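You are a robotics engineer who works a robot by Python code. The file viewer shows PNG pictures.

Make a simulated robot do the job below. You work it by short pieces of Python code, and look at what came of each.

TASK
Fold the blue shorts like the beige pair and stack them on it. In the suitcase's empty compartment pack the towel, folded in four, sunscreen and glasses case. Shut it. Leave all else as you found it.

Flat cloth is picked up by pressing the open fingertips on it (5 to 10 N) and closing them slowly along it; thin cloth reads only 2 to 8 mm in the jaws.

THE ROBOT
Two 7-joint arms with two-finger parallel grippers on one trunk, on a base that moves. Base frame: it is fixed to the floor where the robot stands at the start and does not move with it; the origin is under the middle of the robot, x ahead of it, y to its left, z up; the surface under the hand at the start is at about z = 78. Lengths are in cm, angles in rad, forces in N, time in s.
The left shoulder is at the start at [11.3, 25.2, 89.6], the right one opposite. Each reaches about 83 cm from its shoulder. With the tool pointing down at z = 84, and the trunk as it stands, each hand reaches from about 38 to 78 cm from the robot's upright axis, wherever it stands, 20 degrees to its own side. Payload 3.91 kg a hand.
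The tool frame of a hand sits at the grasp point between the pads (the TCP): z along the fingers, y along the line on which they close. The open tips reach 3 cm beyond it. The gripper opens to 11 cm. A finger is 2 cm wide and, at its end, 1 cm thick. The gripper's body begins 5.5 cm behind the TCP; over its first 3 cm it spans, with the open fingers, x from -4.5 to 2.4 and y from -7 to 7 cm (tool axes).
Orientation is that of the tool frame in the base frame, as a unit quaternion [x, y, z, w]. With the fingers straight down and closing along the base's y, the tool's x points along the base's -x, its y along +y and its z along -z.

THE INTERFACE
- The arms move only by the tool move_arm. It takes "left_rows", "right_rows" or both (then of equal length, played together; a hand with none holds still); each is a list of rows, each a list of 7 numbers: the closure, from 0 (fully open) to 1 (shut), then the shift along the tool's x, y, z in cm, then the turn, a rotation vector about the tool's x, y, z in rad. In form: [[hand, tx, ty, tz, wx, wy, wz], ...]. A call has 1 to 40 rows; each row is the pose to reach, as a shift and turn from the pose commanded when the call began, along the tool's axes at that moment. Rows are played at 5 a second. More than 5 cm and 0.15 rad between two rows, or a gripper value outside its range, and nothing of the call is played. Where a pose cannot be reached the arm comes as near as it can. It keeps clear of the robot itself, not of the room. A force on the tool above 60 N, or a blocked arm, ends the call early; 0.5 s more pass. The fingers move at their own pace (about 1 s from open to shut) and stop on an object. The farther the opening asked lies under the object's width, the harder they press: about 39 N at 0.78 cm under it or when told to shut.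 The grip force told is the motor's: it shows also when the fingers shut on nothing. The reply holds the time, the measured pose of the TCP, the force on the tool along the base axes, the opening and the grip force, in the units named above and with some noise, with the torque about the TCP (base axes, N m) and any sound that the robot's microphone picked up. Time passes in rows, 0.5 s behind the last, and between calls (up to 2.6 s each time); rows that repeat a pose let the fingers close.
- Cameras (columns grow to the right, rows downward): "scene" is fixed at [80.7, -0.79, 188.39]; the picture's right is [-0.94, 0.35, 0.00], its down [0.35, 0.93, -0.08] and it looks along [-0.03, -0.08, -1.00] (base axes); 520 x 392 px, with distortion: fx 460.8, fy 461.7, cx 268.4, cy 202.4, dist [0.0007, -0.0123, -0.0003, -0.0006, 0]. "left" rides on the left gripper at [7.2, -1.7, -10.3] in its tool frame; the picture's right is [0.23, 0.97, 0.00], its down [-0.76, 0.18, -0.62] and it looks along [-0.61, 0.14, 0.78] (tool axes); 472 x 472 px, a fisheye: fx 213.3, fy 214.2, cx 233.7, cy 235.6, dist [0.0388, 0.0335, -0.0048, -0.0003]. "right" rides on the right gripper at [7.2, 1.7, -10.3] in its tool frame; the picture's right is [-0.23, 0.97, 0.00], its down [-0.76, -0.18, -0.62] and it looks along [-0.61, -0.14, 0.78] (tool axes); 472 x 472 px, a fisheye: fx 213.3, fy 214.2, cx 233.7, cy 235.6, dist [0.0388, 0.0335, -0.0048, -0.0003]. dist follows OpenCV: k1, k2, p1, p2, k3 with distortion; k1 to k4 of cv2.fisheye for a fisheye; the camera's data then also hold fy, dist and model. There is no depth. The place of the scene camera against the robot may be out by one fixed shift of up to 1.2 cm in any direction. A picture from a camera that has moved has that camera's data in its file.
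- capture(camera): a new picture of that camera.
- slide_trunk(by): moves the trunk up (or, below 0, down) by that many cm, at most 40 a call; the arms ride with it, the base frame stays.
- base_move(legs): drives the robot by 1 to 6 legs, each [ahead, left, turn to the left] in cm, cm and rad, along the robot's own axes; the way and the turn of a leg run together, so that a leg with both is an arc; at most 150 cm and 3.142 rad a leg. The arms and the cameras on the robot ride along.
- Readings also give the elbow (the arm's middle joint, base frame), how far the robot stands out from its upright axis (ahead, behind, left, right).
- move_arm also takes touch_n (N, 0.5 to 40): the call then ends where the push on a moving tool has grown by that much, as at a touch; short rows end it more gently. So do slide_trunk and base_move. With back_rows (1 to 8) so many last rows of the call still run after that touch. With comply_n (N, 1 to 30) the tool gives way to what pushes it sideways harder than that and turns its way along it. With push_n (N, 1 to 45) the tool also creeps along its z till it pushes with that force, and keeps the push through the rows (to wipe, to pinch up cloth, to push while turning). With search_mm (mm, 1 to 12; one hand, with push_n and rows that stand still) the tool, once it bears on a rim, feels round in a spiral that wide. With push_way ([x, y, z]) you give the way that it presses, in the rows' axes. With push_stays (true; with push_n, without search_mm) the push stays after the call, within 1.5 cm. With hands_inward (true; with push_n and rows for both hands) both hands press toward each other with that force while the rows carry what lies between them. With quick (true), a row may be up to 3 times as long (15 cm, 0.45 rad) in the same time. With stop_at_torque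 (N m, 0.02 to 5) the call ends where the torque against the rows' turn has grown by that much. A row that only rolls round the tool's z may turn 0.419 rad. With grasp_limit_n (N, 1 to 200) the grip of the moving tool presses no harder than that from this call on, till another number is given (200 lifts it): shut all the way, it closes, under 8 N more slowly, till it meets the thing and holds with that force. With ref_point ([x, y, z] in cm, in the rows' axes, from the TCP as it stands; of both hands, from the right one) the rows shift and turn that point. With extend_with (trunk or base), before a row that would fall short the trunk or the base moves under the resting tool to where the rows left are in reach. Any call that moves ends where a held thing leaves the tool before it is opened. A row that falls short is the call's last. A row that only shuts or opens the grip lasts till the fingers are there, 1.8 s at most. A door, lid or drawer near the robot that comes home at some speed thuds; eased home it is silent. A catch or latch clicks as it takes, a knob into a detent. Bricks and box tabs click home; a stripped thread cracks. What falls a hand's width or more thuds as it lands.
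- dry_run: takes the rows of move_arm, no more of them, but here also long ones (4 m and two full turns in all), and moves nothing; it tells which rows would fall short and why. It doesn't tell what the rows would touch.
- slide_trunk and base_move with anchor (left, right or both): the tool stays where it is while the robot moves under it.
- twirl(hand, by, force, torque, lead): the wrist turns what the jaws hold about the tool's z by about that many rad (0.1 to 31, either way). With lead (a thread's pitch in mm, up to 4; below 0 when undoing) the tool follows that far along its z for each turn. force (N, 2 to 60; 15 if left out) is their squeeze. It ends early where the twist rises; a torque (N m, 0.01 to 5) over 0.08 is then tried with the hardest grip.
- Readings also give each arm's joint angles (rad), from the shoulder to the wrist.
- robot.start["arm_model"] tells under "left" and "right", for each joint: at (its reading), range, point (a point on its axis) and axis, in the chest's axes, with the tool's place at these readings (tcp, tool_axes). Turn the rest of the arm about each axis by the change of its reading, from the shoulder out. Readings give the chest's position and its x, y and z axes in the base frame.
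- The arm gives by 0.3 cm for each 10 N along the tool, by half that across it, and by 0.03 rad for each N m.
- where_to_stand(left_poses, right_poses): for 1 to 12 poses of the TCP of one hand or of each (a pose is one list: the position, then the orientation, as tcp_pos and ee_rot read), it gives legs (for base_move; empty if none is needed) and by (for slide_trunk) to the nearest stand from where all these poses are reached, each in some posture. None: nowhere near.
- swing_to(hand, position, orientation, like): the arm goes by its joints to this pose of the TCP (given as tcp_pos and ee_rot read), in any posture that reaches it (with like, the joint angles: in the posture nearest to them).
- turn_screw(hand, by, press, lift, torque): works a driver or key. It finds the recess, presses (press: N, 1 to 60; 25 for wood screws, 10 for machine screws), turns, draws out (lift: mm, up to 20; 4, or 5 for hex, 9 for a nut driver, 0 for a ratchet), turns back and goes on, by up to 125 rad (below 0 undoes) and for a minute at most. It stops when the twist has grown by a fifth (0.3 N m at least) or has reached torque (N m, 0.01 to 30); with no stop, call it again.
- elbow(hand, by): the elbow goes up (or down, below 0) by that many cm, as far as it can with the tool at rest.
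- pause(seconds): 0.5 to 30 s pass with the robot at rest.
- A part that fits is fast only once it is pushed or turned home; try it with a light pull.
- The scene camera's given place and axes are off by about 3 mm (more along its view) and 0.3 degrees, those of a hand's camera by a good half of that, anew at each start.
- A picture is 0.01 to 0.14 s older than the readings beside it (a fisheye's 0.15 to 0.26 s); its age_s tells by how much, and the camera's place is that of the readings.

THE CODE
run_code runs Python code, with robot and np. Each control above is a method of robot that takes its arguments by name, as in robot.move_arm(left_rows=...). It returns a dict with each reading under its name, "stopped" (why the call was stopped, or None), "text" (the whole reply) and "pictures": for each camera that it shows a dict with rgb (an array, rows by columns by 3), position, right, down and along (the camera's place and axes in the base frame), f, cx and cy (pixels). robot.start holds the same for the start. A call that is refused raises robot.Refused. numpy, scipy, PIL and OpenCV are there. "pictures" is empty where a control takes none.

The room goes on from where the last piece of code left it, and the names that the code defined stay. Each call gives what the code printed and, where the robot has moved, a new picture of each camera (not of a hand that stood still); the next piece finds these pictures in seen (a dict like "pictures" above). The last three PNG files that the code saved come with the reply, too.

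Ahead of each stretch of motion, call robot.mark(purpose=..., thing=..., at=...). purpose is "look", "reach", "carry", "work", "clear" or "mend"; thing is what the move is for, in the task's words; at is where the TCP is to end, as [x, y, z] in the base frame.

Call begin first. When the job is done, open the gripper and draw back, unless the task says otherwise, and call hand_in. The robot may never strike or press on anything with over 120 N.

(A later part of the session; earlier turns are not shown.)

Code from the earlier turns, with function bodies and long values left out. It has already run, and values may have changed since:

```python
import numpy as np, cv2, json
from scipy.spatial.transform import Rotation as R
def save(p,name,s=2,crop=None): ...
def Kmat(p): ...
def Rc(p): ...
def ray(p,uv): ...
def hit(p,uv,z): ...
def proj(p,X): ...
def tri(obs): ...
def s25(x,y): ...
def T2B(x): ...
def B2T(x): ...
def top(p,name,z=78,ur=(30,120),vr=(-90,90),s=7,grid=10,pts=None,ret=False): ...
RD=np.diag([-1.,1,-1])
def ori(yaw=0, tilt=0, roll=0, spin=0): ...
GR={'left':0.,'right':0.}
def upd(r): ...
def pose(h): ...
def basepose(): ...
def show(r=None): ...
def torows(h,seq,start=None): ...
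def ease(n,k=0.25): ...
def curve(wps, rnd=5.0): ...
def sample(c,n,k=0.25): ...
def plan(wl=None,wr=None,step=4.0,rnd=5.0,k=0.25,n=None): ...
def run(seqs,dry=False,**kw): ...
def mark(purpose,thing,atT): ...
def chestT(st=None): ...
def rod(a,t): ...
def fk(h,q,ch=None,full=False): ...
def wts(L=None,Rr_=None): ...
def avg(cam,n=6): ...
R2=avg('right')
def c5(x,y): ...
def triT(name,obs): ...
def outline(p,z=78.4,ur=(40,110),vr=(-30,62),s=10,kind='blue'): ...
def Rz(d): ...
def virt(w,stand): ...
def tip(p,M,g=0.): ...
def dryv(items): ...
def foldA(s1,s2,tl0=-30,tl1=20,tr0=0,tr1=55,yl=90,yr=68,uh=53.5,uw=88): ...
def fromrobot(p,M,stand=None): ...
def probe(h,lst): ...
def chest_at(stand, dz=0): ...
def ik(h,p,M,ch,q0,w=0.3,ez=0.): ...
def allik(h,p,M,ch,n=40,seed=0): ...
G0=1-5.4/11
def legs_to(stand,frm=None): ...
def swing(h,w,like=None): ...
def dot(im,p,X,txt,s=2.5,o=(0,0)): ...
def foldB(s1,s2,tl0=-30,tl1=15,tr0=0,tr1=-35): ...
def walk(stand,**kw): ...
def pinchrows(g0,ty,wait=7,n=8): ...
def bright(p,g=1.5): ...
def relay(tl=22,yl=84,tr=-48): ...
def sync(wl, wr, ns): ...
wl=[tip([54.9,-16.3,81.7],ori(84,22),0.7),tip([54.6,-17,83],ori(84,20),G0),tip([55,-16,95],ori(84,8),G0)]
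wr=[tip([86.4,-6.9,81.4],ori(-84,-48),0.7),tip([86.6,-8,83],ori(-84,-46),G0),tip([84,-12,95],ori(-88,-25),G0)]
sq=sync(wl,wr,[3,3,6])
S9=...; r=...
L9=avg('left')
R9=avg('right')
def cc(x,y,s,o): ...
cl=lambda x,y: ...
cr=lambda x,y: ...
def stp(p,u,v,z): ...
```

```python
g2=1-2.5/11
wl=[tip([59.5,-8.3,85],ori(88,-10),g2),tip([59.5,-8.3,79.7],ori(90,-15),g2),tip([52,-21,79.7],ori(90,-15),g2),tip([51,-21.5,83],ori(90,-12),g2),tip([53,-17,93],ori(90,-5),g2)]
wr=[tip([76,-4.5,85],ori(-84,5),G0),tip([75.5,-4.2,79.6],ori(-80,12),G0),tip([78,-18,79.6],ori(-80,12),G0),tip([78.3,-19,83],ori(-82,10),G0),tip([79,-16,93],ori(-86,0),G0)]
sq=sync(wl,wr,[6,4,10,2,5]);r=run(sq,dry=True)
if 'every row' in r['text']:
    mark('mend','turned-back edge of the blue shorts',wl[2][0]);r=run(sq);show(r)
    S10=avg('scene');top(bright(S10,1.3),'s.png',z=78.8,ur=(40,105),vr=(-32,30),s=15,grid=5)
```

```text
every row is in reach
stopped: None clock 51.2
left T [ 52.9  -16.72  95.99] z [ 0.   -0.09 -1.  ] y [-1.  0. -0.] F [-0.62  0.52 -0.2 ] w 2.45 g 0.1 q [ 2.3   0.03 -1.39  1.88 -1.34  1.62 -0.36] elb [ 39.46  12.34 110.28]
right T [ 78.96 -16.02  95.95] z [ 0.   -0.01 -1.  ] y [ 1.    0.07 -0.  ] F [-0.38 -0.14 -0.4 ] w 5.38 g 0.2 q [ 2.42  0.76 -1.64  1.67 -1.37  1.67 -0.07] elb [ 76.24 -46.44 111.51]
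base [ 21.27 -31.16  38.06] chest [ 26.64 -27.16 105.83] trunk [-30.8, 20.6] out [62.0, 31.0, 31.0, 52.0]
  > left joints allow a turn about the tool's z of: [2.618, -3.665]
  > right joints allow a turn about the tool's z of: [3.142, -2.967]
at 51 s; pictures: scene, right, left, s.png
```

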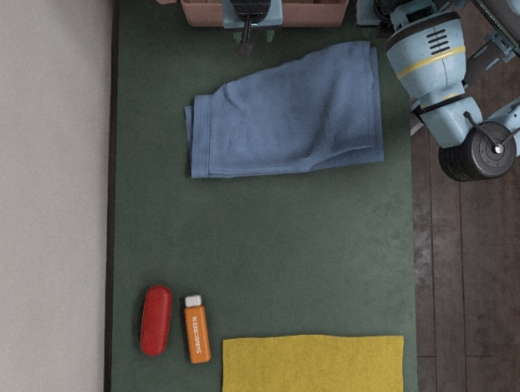

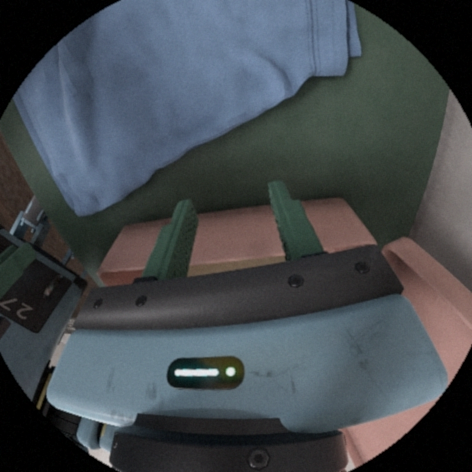

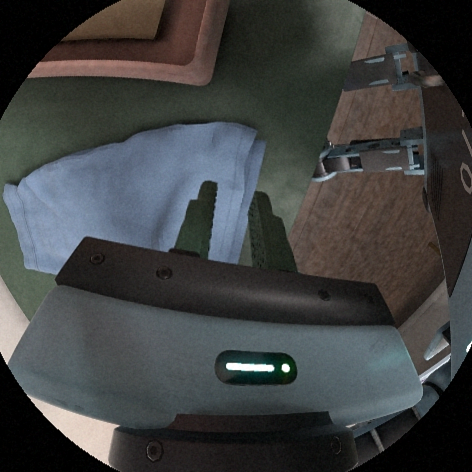

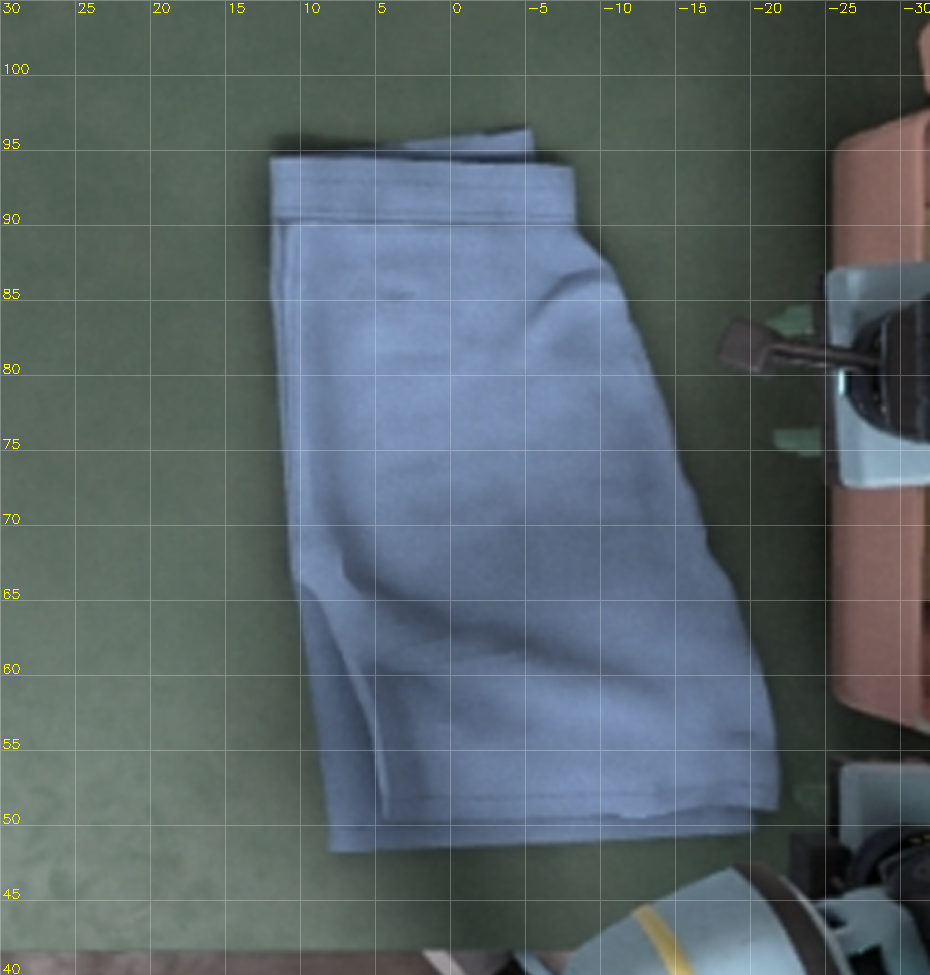

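```python
def oriu(side,fwd=0,out=0,yaw=0):
    # fingers close along u; side=+90 (camera at -v) or -90 (camera at +v); fwd: fingers point ahead; out>0: wrist leans to +v
    return (R.from_euler('z',yaw,degrees=True)*R.from_euler('y',-fwd,degrees=True)*R.from_euler('x',-out,degrees=True)*R.from_euler('z',side,degrees=True)).as_matrix()@RD
print(oriu(90,20,10)[:,2])
def crossplan(A_,B_,o=11,f1=25):
    it=[]
    it.append((A_,tip([66,0,93],oriu(90,0,o)),tip([72,-24,93],oriu(-90,0,-o))))
    it.append((A_,tip([70.2,7,85],oriu(90,0,o,3)),tip([71.2,-13.5,85],oriu(-90,0,-o,3))))
    it.append((A_,tip([70.2,7,78.5],oriu(90,0,o,3)),tip([71.2,-13.5,78.5],oriu(-90,0,-o,3))))
    it.append((A_,tip([72,7,100],oriu(90,10,o,3)),tip([72,-13.5,100],oriu(-90,10,-o,3))))
    it.append((A_,tip([75,A_[1]+10.25,115],oriu(90,f1,o)),tip([75,A_[1]-10.25,115],oriu(-90,f1,-o))))
    it.append((B_,tip([88,-33,108],oriu(90,f1,o)),tip([88,-53.5,108],oriu(-90,f1,-o))))
    it.append((B_,tip([91,-33,103],oriu(90,f1,o)),tip([91,-53.5,103],oriu(-90,f1,-o))))
    it.append((B_,tip([79,-33,93],oriu(90,f1,o)),tip([79,-53.5,93],oriu(-90,f1,-o))))
    it.append((B_,tip([68,-33,82.5],oriu(90,f1,o)),tip([68,-53.5,82.5],oriu(-90,f1,-o))))
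    return dryv(it)
for A_,B_,k in[((21,-14,0),(21,-43,0),{}),((21,-14,0),(21,-43,0),dict(o=15)),((23,-14,0),(23,-43,0),dict(f1=30)),((19,-14,0),(19,-43,0),dict(f1=30))]:
    print(A_,B_,k);crossplan(A_,B_,**k)
```

```text
[ 0.34 -0.17 -0.93]
(21, -14, 0) (21, -43, 0) {}
every row is in reach
(21, -14, 0) (21, -43, 0) {'o': 15}
every row is in reach
(23, -14, 0) (23, -43, 0) {'f1': 30}
every row is in reach
(19, -14, 0) (19, -43, 0) {'f1': 30}
every row is in reach
at 51 s; pictures: scene
```

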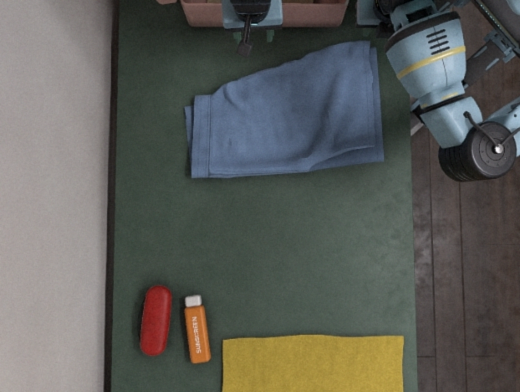

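```python
A_=(21,-14,0);G1=1-6.2/11
mark('reach','blue shorts, middle line',[70.2,7,88])
r=walk(A_);show(r)
wl=[tip([64,-2,92],oriu(90,0,7),G1),tip([70.2,6.8,85],oriu(90,0,11,3),G1)]
wr=[tip([73,-22,94],oriu(-90,0,-7),G1),tip([71.2,-13.2,85],oriu(-90,0,-11,3),G1)]
sq=sync(wl,wr,[8,6]);r=run(sq,dry=True)
if 'every row' in r['text']:
    r=run(sq);show(r)
```

```text
stopped: None clock 53.6
left T [ 54.5  -21.19  95.94] z [-0.05 -0.07 -1.  ] y [-0.79  0.61 -0.  ] F [-0.06  0.73  0.  ] w 2.45 g 0.0 q [ 2.3   0.03 -1.39  1.88 -1.34  1.62 -0.36] elb [ 61.53  10.06 110.31]
right T [ 75.64 -36.42  95.96] z [-0.   -0.01 -1.  ] y [ 0.83 -0.55  0.  ] F [-0.57  0.11  0.1 ] w 5.38 g 0.1 q [ 2.42  0.76 -1.64  1.67 -1.37  1.67 -0.06] elb [ 54.99 -58.99 111.51]
base [ 20.99 -13.39   0.59] chest [ 27.29 -13.49 105.85] trunk [-30.9, 20.5] out [62.0, 31.0, 31.0, 52.0]
every row is in reach
stopped: None clock 57.5
left T [70.13  7.41 87.95] z [ 0.01 -0.19 -0.98] y [-1.   -0.05 -0.  ] F [ 0.2   0.61 -0.3 ] w 6.25 g 0.0 q [ 2.06  0.88 -1.41  1.94 -1.5   1.51 -0.48] elb [ 51.71  35.75 103.3 ]
right T [ 71.22 -13.89  87.96] z [-0.01  0.19 -0.98] y [1.   0.05 0.  ] F [-0.03  0.09  0.2 ] w 6.28 g 0.1 q [ 2.2   0.35 -1.59  1.69 -1.47  1.38 -0.27] elb [ 61.67 -46.79 106.58]
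base [ 20.99 -13.37   0.59] chest [ 27.27 -13.48 105.93] trunk [-30.9, 20.5] out [56.0, 31.0, 56.0, 39.0]
  > left joints allow a turn about the tool's z of: [2.443, -3.491]
  > right joints allow a turn about the tool's z of: [3.316, -2.618]
at 58 s; pictures: scene, right, left
```

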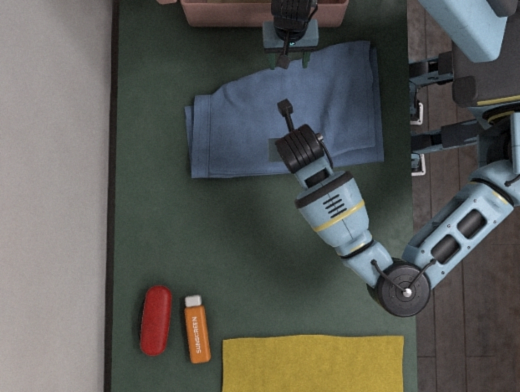

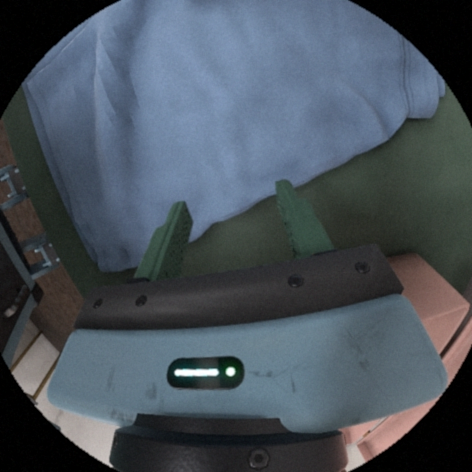

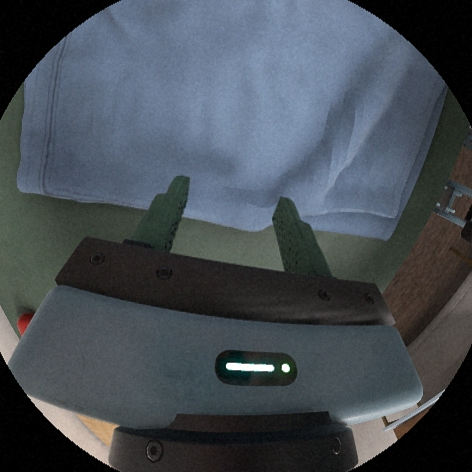

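```python
wl=[tip([70.7,7.0,80.3],oriu(90,0,11,3),G1)];wr=[tip([71.6,-12.4,80.3],oriu(-90,0,-11,3),G1)]
sq=plan(wl=wl,wr=wr,n=4);r=run(sq,dry=True)
if 'every row' in r['text']:
    r=run(sq);show(r)
    mark('work','pinch the blue shorts',[70.7,7.3,81.5])
    r=upd(robot.move_arm(left_rows=pinchrows(G1,0,wait=7,n=9),right_rows=pinchrows(G1,0,wait=7,n=9),push_n=9));GR['left']=GR['right']=1.;show(r)
    S11=avg('scene');top(bright(S11,1.3),'s.png',z=78.8,ur=(40,105),vr=(-32,30),s=15,grid=5)
```

```text
every row is in reach
stopped: None clock 58.8
left T [70.7   7.57 83.21] z [ 0.   -0.19 -0.98] y [-1.   -0.05  0.01] F [-0.09  0.82 -0.1 ] w 6.25 g 0.0 q [ 2.    0.87 -1.46  1.9  -1.57  1.43 -0.52] elb [ 51.73  35.65 101.5 ]
right T [ 71.63 -12.97  83.2 ] z [-0.01  0.19 -0.98] y [ 1.    0.06 -0.  ] F [-0.16  0.15  0.  ] w 6.28 g 0.2 q [ 2.15  0.31 -1.66  1.64 -1.51  1.31 -0.3 ] elb [ 61.99 -45.63 104.5 ]
base [ 20.99 -13.37   0.59] chest [ 27.3  -13.48 105.75] trunk [-30.9, 20.5] out [56.0, 31.0, 56.0, 38.0]
  > left joints allow a turn about the tool's z of: [2.443, -3.491]
  > right joints allow a turn about the tool's z of: [3.316, -2.618]
stopped: None clock 67.8
left T [70.55  7.14 82.14] z [ 0.01 -0.2  -0.98] y [-1.   -0.05  0.  ] F [-1.99 -0.1  10.  ] w 0.92 g 36.2 q [ 1.97  0.87 -1.47  1.9  -1.59  1.41 -0.51] elb [ 51.81  35.47 100.79]
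right T [ 71.52 -12.43  81.26] z [-0.01  0.19 -0.98] y [1.   0.05 0.  ] F [-0.28 -0.1   9.  ] w 0.86 g 14.8 q [ 2.12  0.3  -1.67  1.63 -1.55  1.27 -0.29] elb [ 62.03 -45.2  103.3 ]
base [ 20.99 -13.37   0.59] chest [ 27.17 -13.52 105.77] trunk [-30.9, 20.5] out [56.0, 32.0, 55.0, 38.0]
  > left joints allow a turn about the tool's z of: [2.443, -3.491]
  > right joints allow a turn about the tool's z of: [3.316, -2.618]
at 68 s; pictures: scene, right, left, s.png
```

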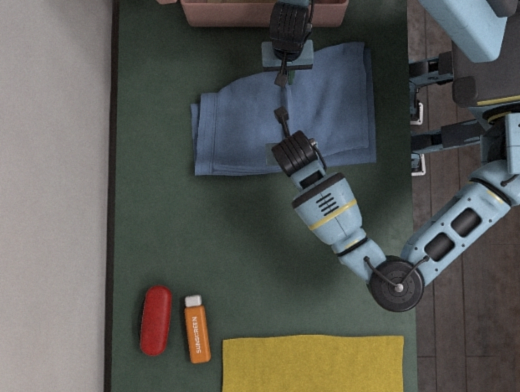

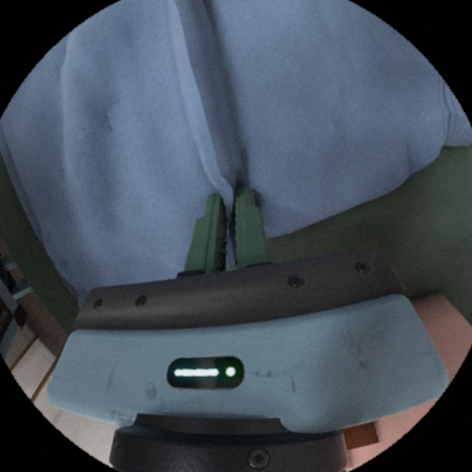

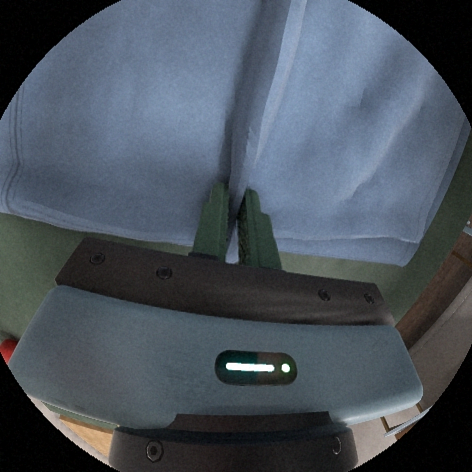

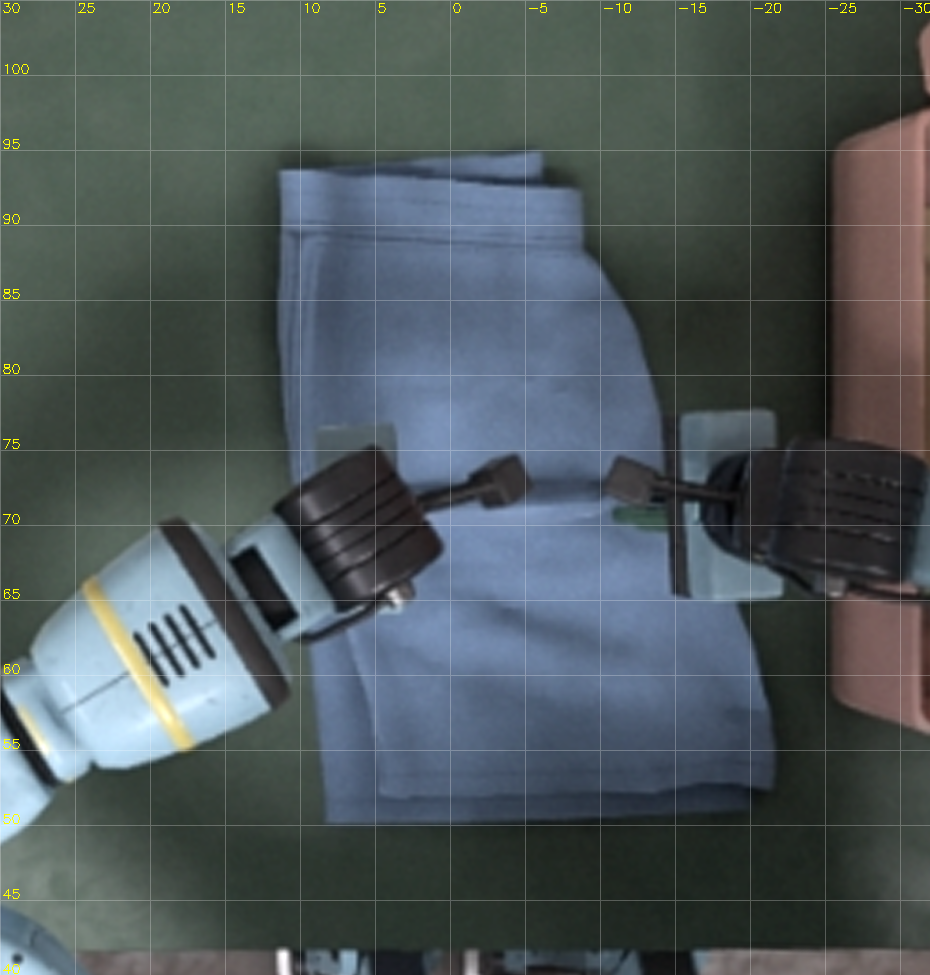

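```python
wl=[tip([71,7,89],oriu(90,4,11,2),1)];wr=[tip([71.7,-12.2,88.6],oriu(-90,4,-11,2),1)]
sq=plan(wl=wl,wr=wr,n=8,k=0.3)
mark('work','fold the blue shorts across',wl[0][0]);r=run(sq);show(r)
```

```text
stopped: None clock 69.7
left T [70.9   7.44 91.56] z [ 0.07 -0.19 -0.98] y [-1.   -0.03 -0.06] F [ 0.06 -5.63 -1.2 ] w 0.76 g 29.5 q [ 2.11  0.87 -1.36  1.93 -1.49  1.55 -0.49] elb [ 51.94  35.74 104.5 ]
right T [ 71.53 -12.69  91.1 ] z [ 0.06  0.2  -0.98] y [1.   0.04 0.07] F [-0.44  6.66 -0.5 ] w 0.86 g 14.6 q [ 2.27  0.33 -1.56  1.69 -1.48  1.4  -0.24] elb [ 61.72 -46.05 108.39]
base [ 20.99 -13.37   0.59] chest [ 27.27 -13.5  105.75] trunk [-30.9, 20.5] out [56.0, 31.0, 56.0, 38.0]
  > left joints allow a turn about the tool's z of: [2.443, -3.491]
  > right joints allow a turn about the tool's z of: [3.316, -2.618]
at 70 s; pictures: scene, right, left
```

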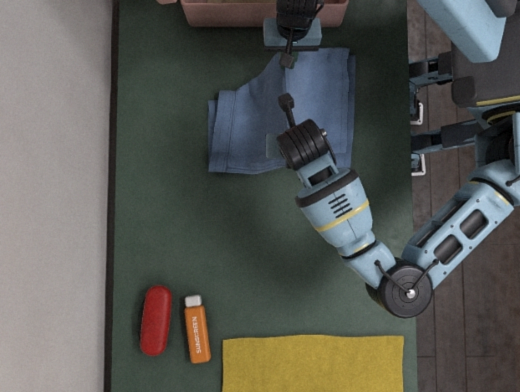

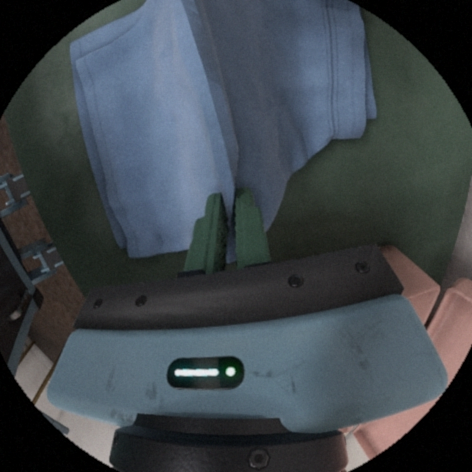

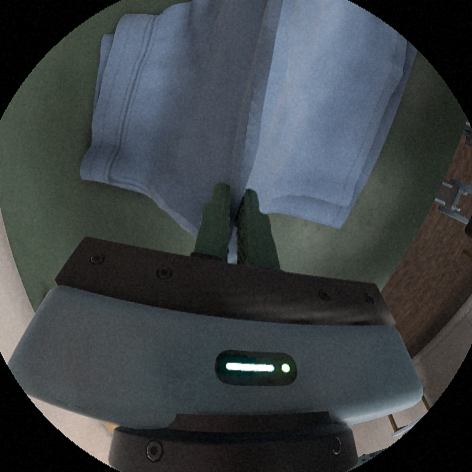

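```python
SEP=18.2
def pair(u,vl,z,f,o=11,g=1,yaw=0,sep=None,dz=-0.3):
    s=sep or SEP
    return tip([u,vl,z],oriu(90,f,o,yaw),g),tip([u+s*np.sin(np.radians(yaw)),vl-s*np.cos(np.radians(yaw)),z+dz],oriu(-90,f,-o,yaw),g)
W=[pair(71.3,6.5,92,6,yaw=2),pair(73,6.2,104,14,yaw=1),pair(78,3,113,22),pair(82,0,115,25)]
sq=sync([w[0] for w in W],[w[1] for w in W],[3,6,6,5]);r=run(sq,dry=True)
if 'every row' in r['text']:
    mark('work','fold the blue shorts across',W[-1][0][0]);r=run(sq);show(r)
```

```text
every row is in reach
stopped: None clock 74.4
left T [ 80.62   0.6  117.57] z [ 0.42 -0.18 -0.89] y [-0.91 -0.   -0.43] F [-0.28  0.75 -0.9 ] w 0.74 g 29.0 q [ 2.55  0.46 -1.24  1.35 -1.55  1.72 -0.68] elb [ 56.63  24.48 117.6 ]
right T [ 80.82 -18.79 117.29] z [ 0.42  0.18 -0.89] y [ 0.91 -0.01  0.42] F [-0.28  0.75 -1.2 ] w 0.83 g 13.3 q [ 2.64  0.31 -1.4   1.27 -1.48  1.62 -0.57] elb [ 57.9  -45.54 120.5 ]
base [ 20.99 -13.37   0.59] chest [ 27.29 -13.5  105.73] trunk [-30.9, 20.5] out [63.0, 31.0, 45.0, 40.0]
  > left joints allow a turn about the tool's z of: [2.269, -3.665]
  > right joints allow a turn about the tool's z of: [3.665, -2.269]
at 74 s; pictures: scene, right, left
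```

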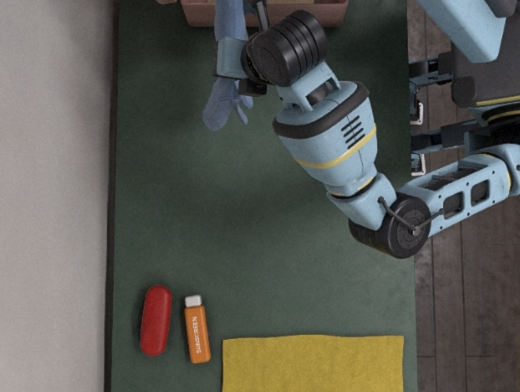

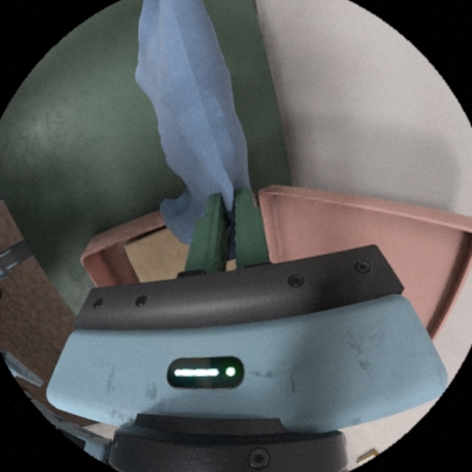

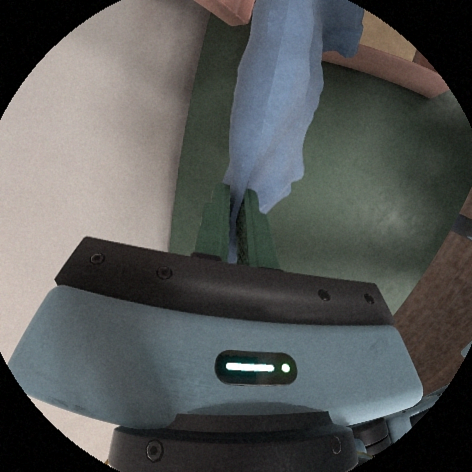

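```python
R12=avg('right');L12=avg('left');S12=avg('scene')
save(R12,'r.png',3.5,(70,140,472,400));save(L12,'l.png',4,(160,0,460,260));save(bright(S12),'s.png',6,(160,0,340,140))
```

```text
at 77 s; pictures: r.png, l.png, s.png
```

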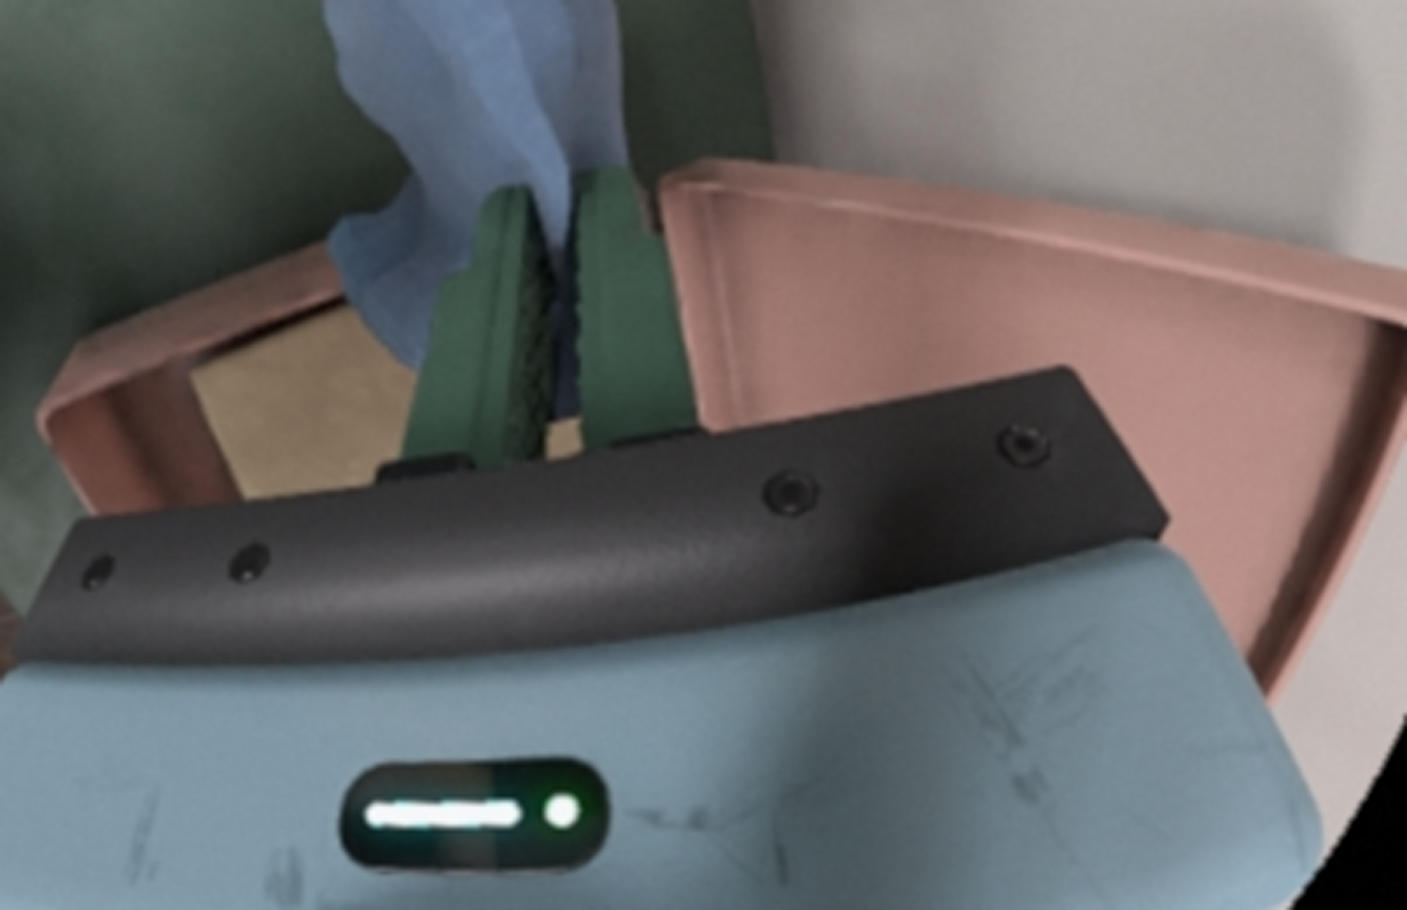

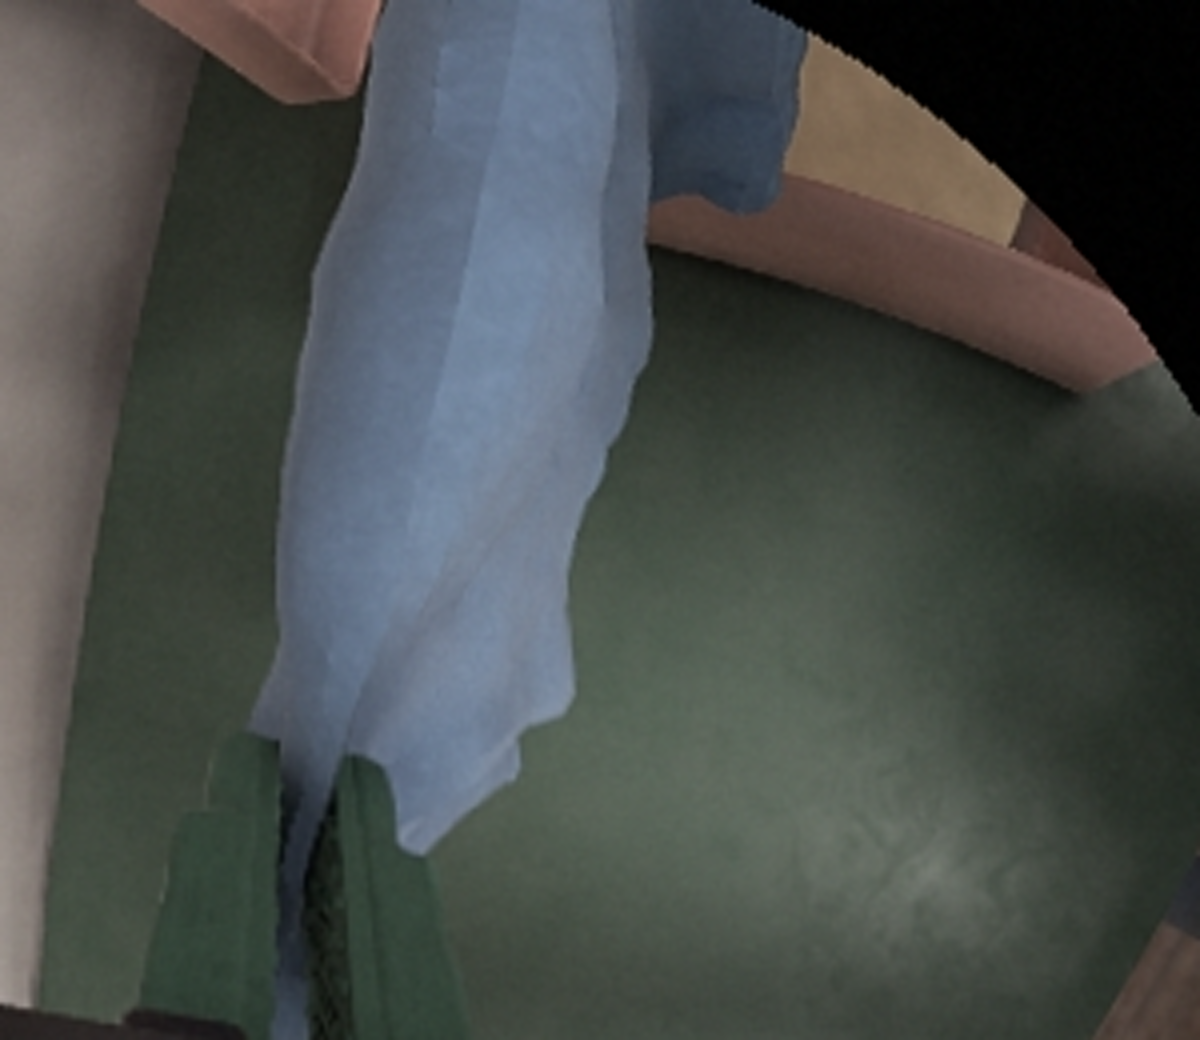

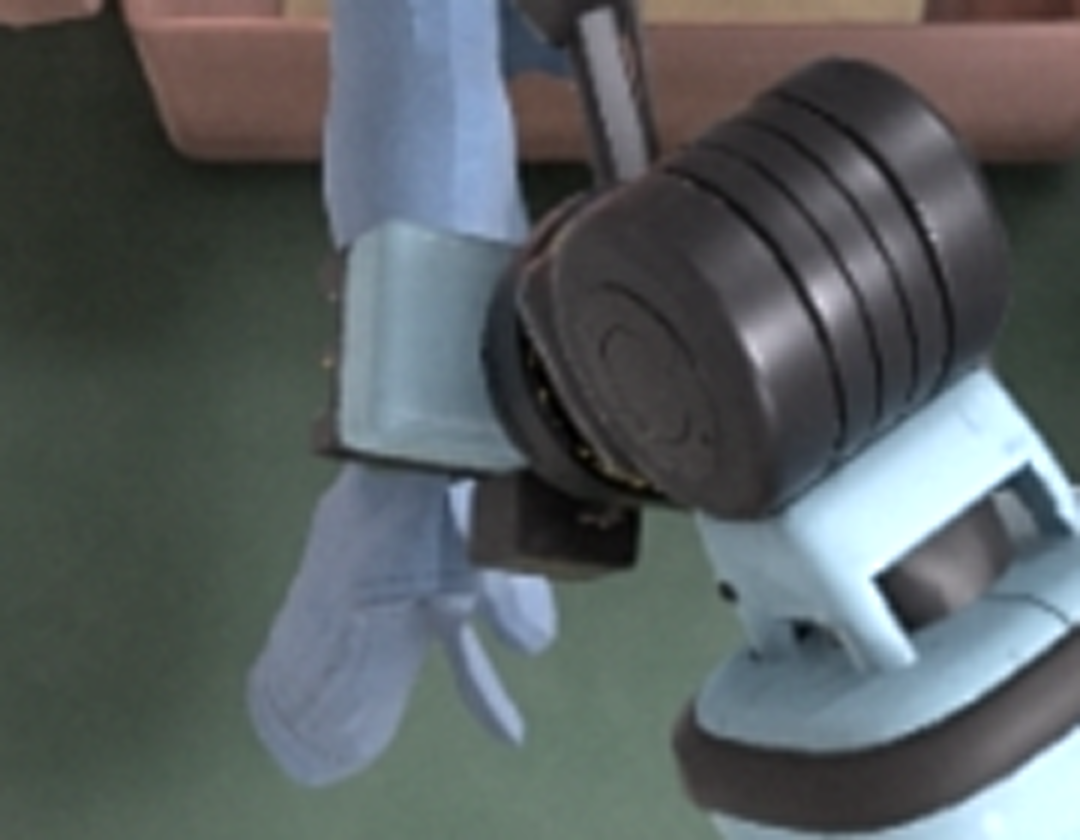

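```python
def hitv(p,uv,v):
    d=B2T(ray(p,uv));o=B2T(p['position']);return o+d*((v-o[1])/d[:,1])[:,None]
c=lambda x,y:cc(x,y,3.5,(70,140))
print('lid left rim',hitv(R12,[c(668,188),c(1000,235),c(1400,322)],-26.4));print('lid back',hitv(R12,[c(705,158),c(1000,198),c(1400,270)],-26.4))
print('from R2',hitv(R2,[s25(1005,1062),s25(895,555)],-26.4),hitv(R2,[s25(238,1062),s25(219,699)],-89.5))
triT('hem corner',[(R12,c(332,232)),(L12,cc(752,212,4,(160,0))),(S12,cc(572,72,6,(160,0)))])
triT('inner hem',[(L12,cc(418,852,4,(160,0))),(S12,cc(522,745,6,(160,0)))])
triT('beige near left',[(R12,c(190,372)),(R2,s25(764,32))])
print(B2T(hit(R2,[s25(764,32),s25(797,415),s25(565,470),s25(286,188),s25(392,432)],79.3)))
```

```text
lid left rim [[ 95.41 -26.4   92.07]
 [101.12 -26.4  110.15]
 [105.07 -26.4  124.64]]
lid back [[ 99.8  -26.4   89.05]
 [104.47 -26.4  107.54]
 [109.22 -26.4  123.55]]
from R2 [[107.83 -26.4  125.29]
 [ 97.61 -26.4   88.6 ]] [[103.64 -89.5  124.49]
 [ 94.17 -89.5   90.11]]
hem corner [ 77.97 -22.57  91.47] [0.6, 0.34, 0.91]
inner hem [ 80.94   4.73 101.84] [0.83, 0.83]
beige near left [ 64.66 -30.85  79.46] [0.02, 0.02]
[[ 64.65 -30.78  79.3 ]
 [ 89.99 -31.31  79.3 ]
 [ 89.48 -49.68  79.3 ]
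 [ 63.41 -56.99  79.3 ]
 [ 81.11 -60.22  79.3 ]]
at 77 s; pictures: none, as the robot has not moved
```

```python
mark('carry','blue shorts',[80.6,-33,117.5])
r=walk((21,-47,0.59));show(r)
```

```text
stopped: None clock 80.6
left T [ 80.78 -34.2  117.62] z [ 0.42 -0.19 -0.89] y [-0.9   0.   -0.43] F [-0.29  0.21 -1.3 ] w 0.74 g 29.6 q [ 2.55  0.46 -1.24  1.35 -1.55  1.72 -0.68] elb [ 56.96 -10.16 117.59]
right T [ 80.88 -53.65 117.29] z [ 0.42  0.18 -0.89] y [ 0.91 -0.01  0.42] F [-0.24  0.66 -1.1 ] w 0.83 g 13.5 q [ 2.64  0.31 -1.4   1.27 -1.48  1.61 -0.58] elb [ 57.69 -80.16 120.49]
base [ 20.89 -47.5    0.19] chest [ 27.35 -47.94 105.75] trunk [-30.8, 20.6] out [63.0, 31.0, 45.0, 40.0]
at 81 s; pictures: scene, right, left
```

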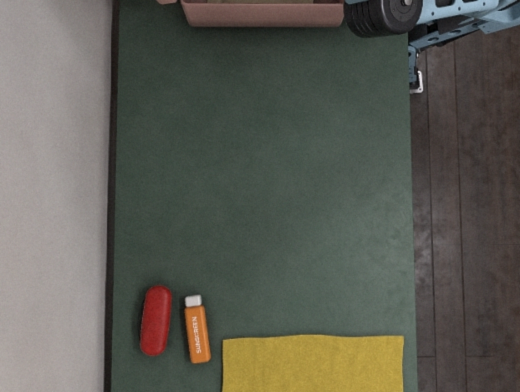

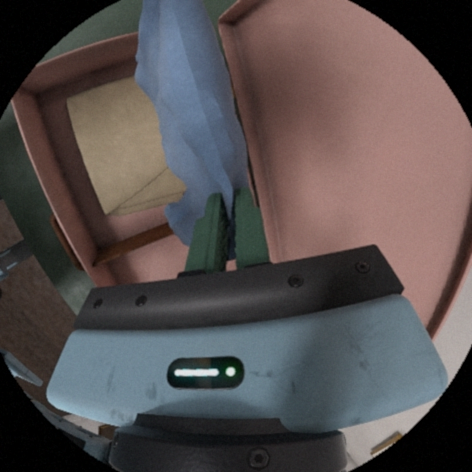

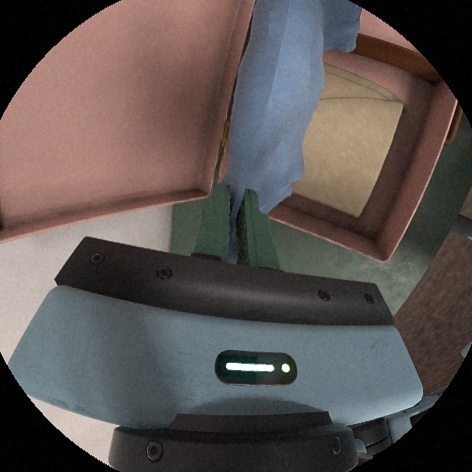

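```python
print(B2T(hit(S12,[cc(315,785,6,(160,0)),cc(250,700,6,(160,0))],92)))
VL=-33.8
W=[pair(88.5,VL,110,25),pair(90.5,VL,104.3,25),pair(88.3,VL,101.6,25),pair(83.5,VL,99.3,25),pair(79.5,VL,95.5,25)]
sq=sync([w[0] for w in W],[w[1] for w in W],[5,5,3,4,4]);r=run(sq,dry=True)
if 'every row' in r['text']:
    mark('carry','blue shorts onto the beige pair',W[-1][0][0]);r=run(sq);show(r)
    save(bright(avg('left',3),1.2),'l.png',3,(130,0,472,300));save(bright(avg('right',3),1.2),'r.png',3,(0,0,340,300))
```

```text
[[87.93  3.78 92.  ]
 [90.26  0.71 92.  ]]
every row is in reach
stopped: None clock 86.6
left T [ 78.29 -33.21  98.1 ] z [ 0.42 -0.19 -0.89] y [-0.91 -0.   -0.42] F [-0.01  0.32 -0.1 ] w 0.74 g 28.7 q [ 2.21  0.69 -1.34  1.85 -1.76  1.46 -0.46] elb [ 56.08  -3.46 107.1 ]
right T [ 78.22 -52.52  97.86] z [ 0.41  0.19 -0.89] y [0.91 0.   0.42] F [-0.03  0.09 -0.7 ] w 0.83 g 13.7 q [ 2.37  0.46 -1.55  1.75 -1.72  1.35 -0.28] elb [ 59.57 -85.01 111.59]
base [ 20.88 -47.52   0.19] chest [ 27.33 -47.92 105.77] trunk [-30.8, 20.6] out [60.0, 31.0, 51.0, 43.0]
  > left joints allow a turn about the tool's z of: [2.443, -3.491]
  > right joints allow a turn about the tool's z of: [3.316, -2.618]
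at 87 s; pictures: scene, right, left, l.png, r.png
```

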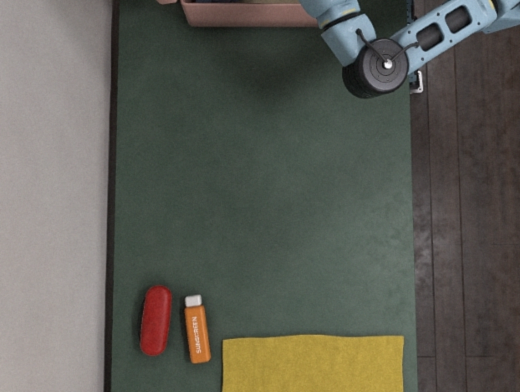

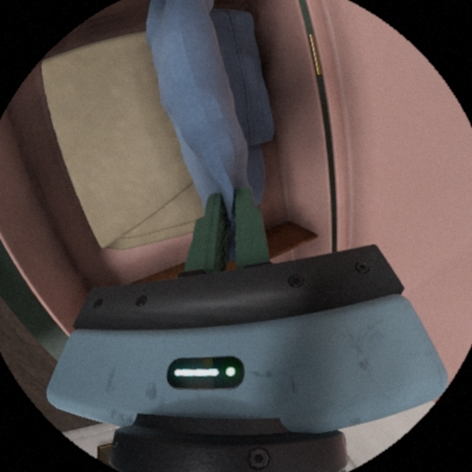

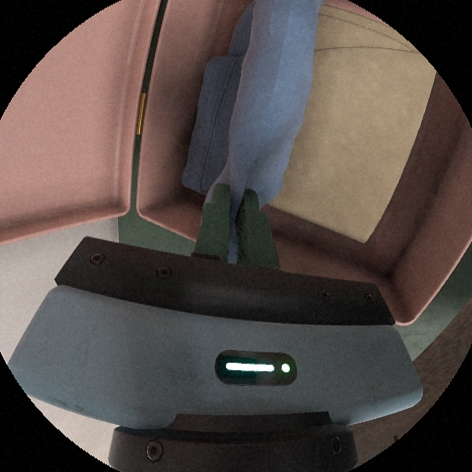

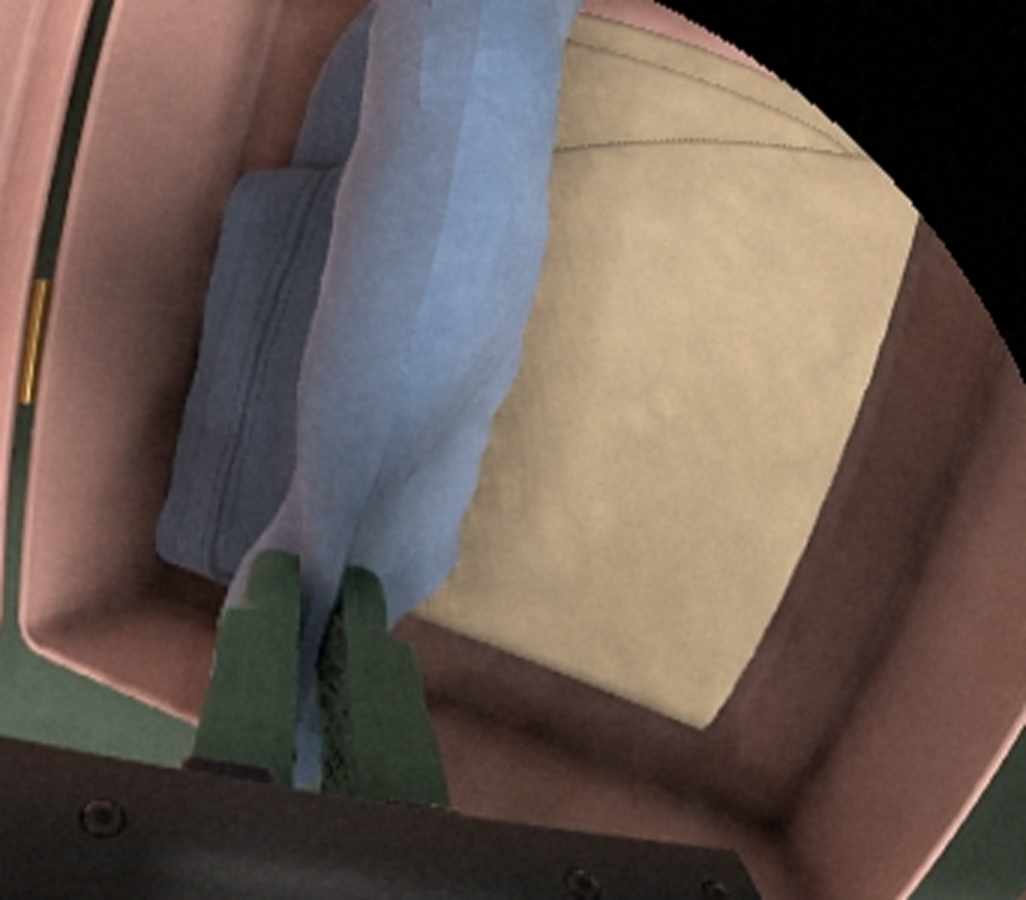

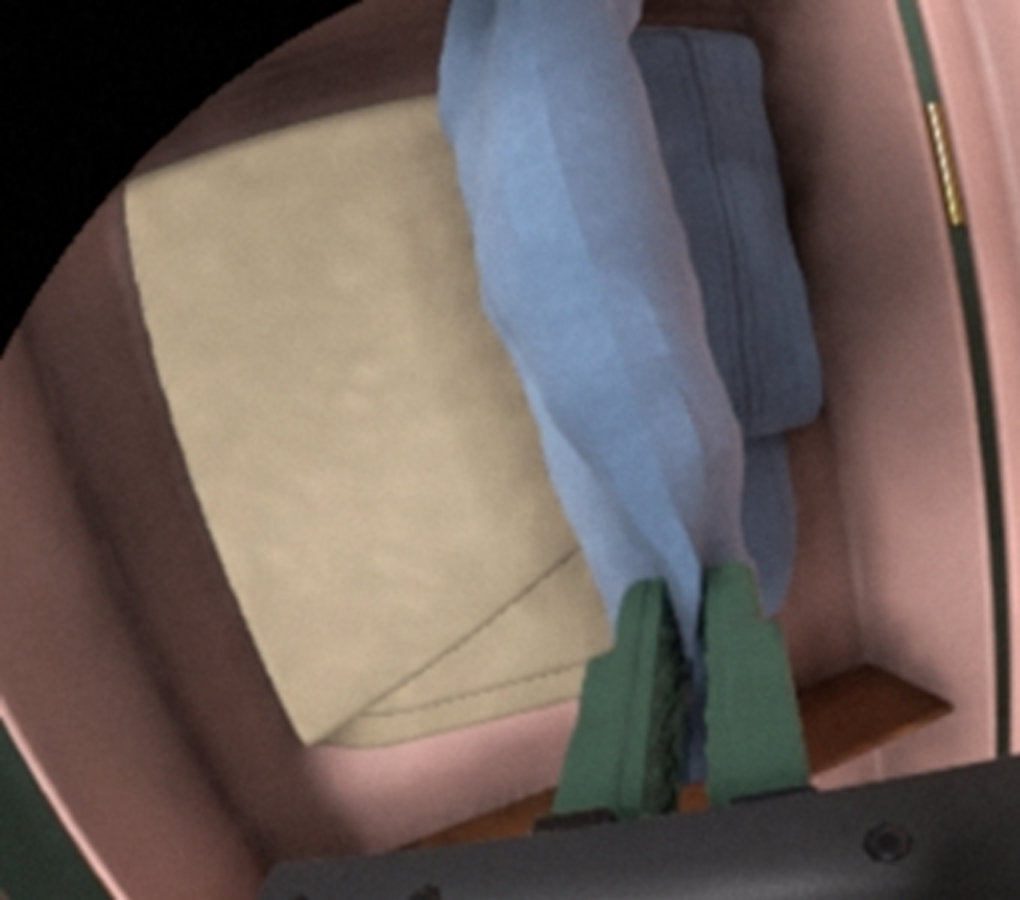

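```python
show()
L13=avg('left');R13=avg('right')
top(bright(L13,1.4),'l.png',z=80.3,ur=(55,100),vr=(-68,-22),s=20,grid=5)
top(bright(R13,1.4),'r.png',z=80.3,ur=(55,100),vr=(-68,-22),s=20,grid=5)
```

```text
left T [ 78.29 -33.21  98.1 ] z [ 0.42 -0.19 -0.89] y [-0.91 -0.   -0.42] F [-0.01  0.32 -0.1 ] w 0.74 g 28.7 q [ 2.21  0.69 -1.34  1.85 -1.76  1.46 -0.46] elb [ 56.08  -3.46 107.1 ]
right T [ 78.22 -52.52  97.86] z [ 0.41  0.19 -0.89] y [0.91 0.   0.42] F [-0.03  0.09 -0.7 ] w 0.83 g 13.7 q [ 2.37  0.46 -1.55  1.75 -1.72  1.35 -0.28] elb [ 59.57 -85.01 111.59]
base [ 20.88 -47.52   0.19] chest [ 27.33 -47.92 105.77] trunk [-30.8, 20.6] out [60.0, 31.0, 51.0, 43.0]
at 87 s; pictures: l.png, r.png
```

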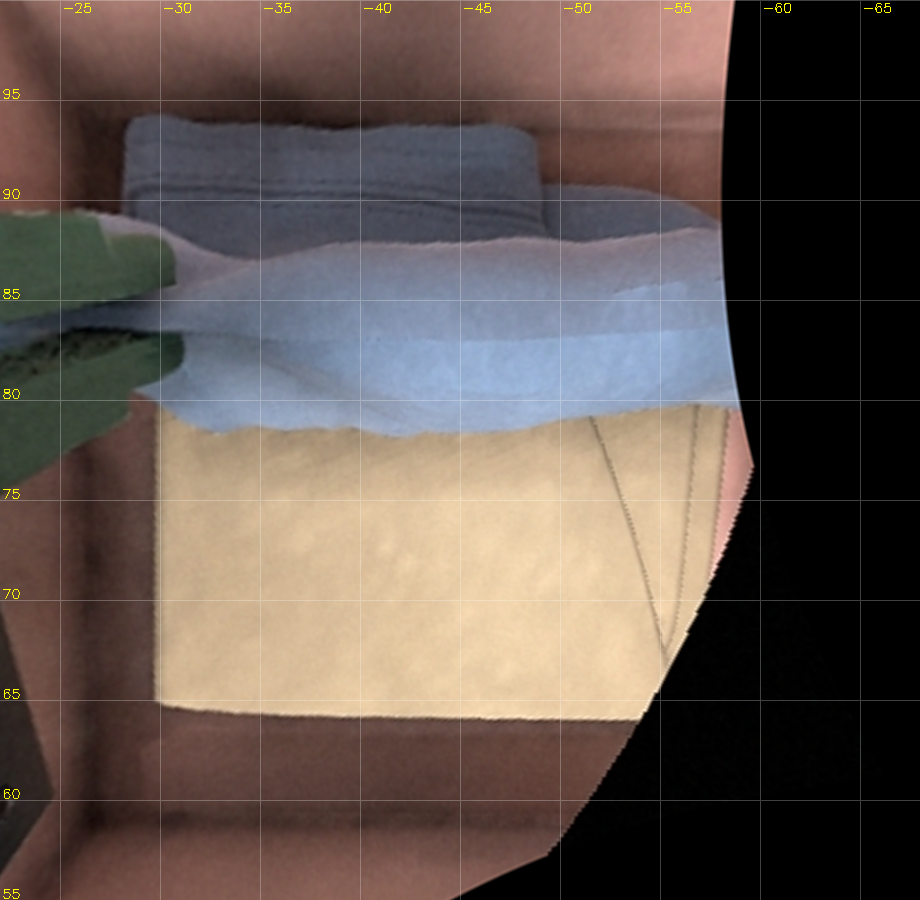

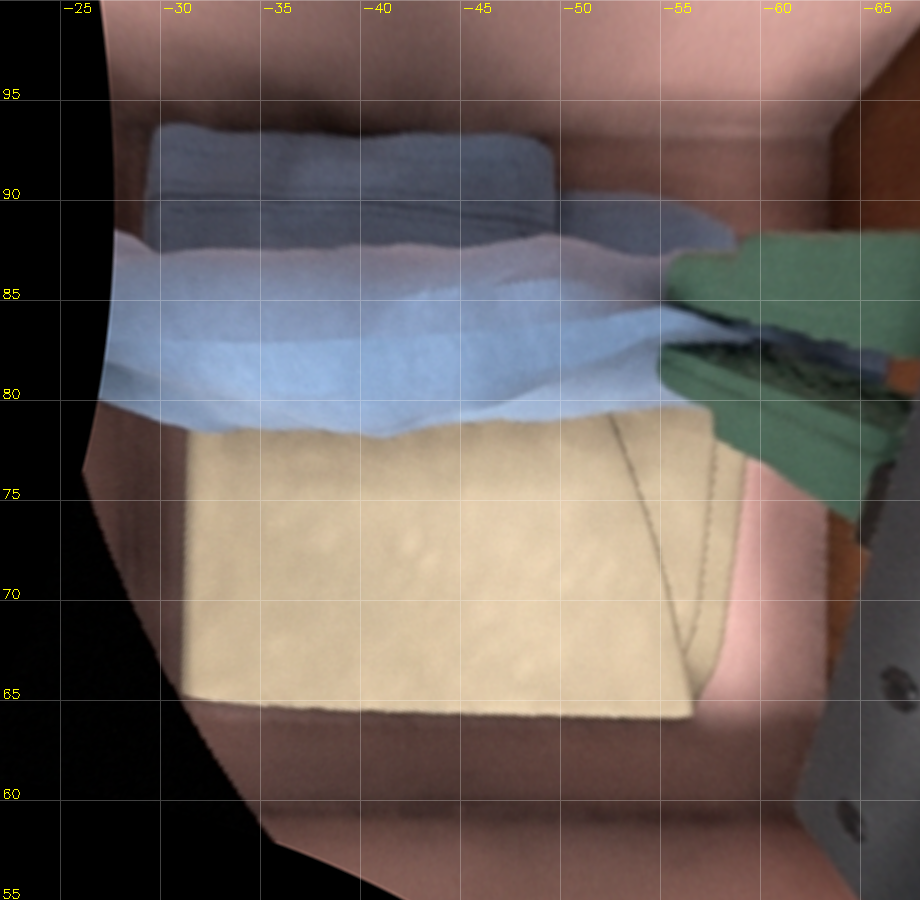

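```python
VL=-34.2
W=[pair(73.5,VL,89.8,20),pair(68.4,VL,84.1,14)]
sq=sync([w[0] for w in W],[w[1] for w in W],[6,7]);r=run(sq,dry=True)
if 'every row' in r['text']:
    mark('carry','blue shorts onto the beige pair',W[-1][0][0]);r=run(sq);show(r)
    L14=avg('left');R14=avg('right')
    top(bright(L14,1.4),'l.png',z=81,ur=(55,100),vr=(-68,-22),s=20,grid=5)
    top(bright(R14,1.4),'r.png',z=81,ur=(55,100),vr=(-68,-22),s=20,grid=5)
```

```text
every row is in reach
stopped: None clock 89.8
left T [ 67.61 -33.62  87.  ] z [ 0.24 -0.2  -0.95] y [-0.97  0.   -0.24] F [ 0.81  0.41 -0.1 ] w 0.74 g 29.1 q [ 2.04  0.81 -1.44  2.18 -1.79  1.41 -0.23] elb [ 53.76  -0.58 102.39]
right T [ 67.68 -52.94  86.62] z [ 0.24  0.19 -0.95] y [0.97 0.   0.24] F [ 0.46  0.49 -0.2 ] w 0.83 g 13.0 q [ 2.21  0.53 -1.64  2.08 -1.79  1.32 -0.01] elb [ 59.45 -87.18 106.51]
base [ 20.89 -47.51   0.19] chest [ 27.32 -47.9  105.82] trunk [-30.8, 20.6] out [51.0, 31.0, 54.0, 45.0]
  > left joints allow a turn about the tool's z of: [2.793, -3.316]
  > right joints allow a turn about the tool's z of: [3.316, -2.967]
at 90 s; pictures: scene, right, left, l.png, r.png
```

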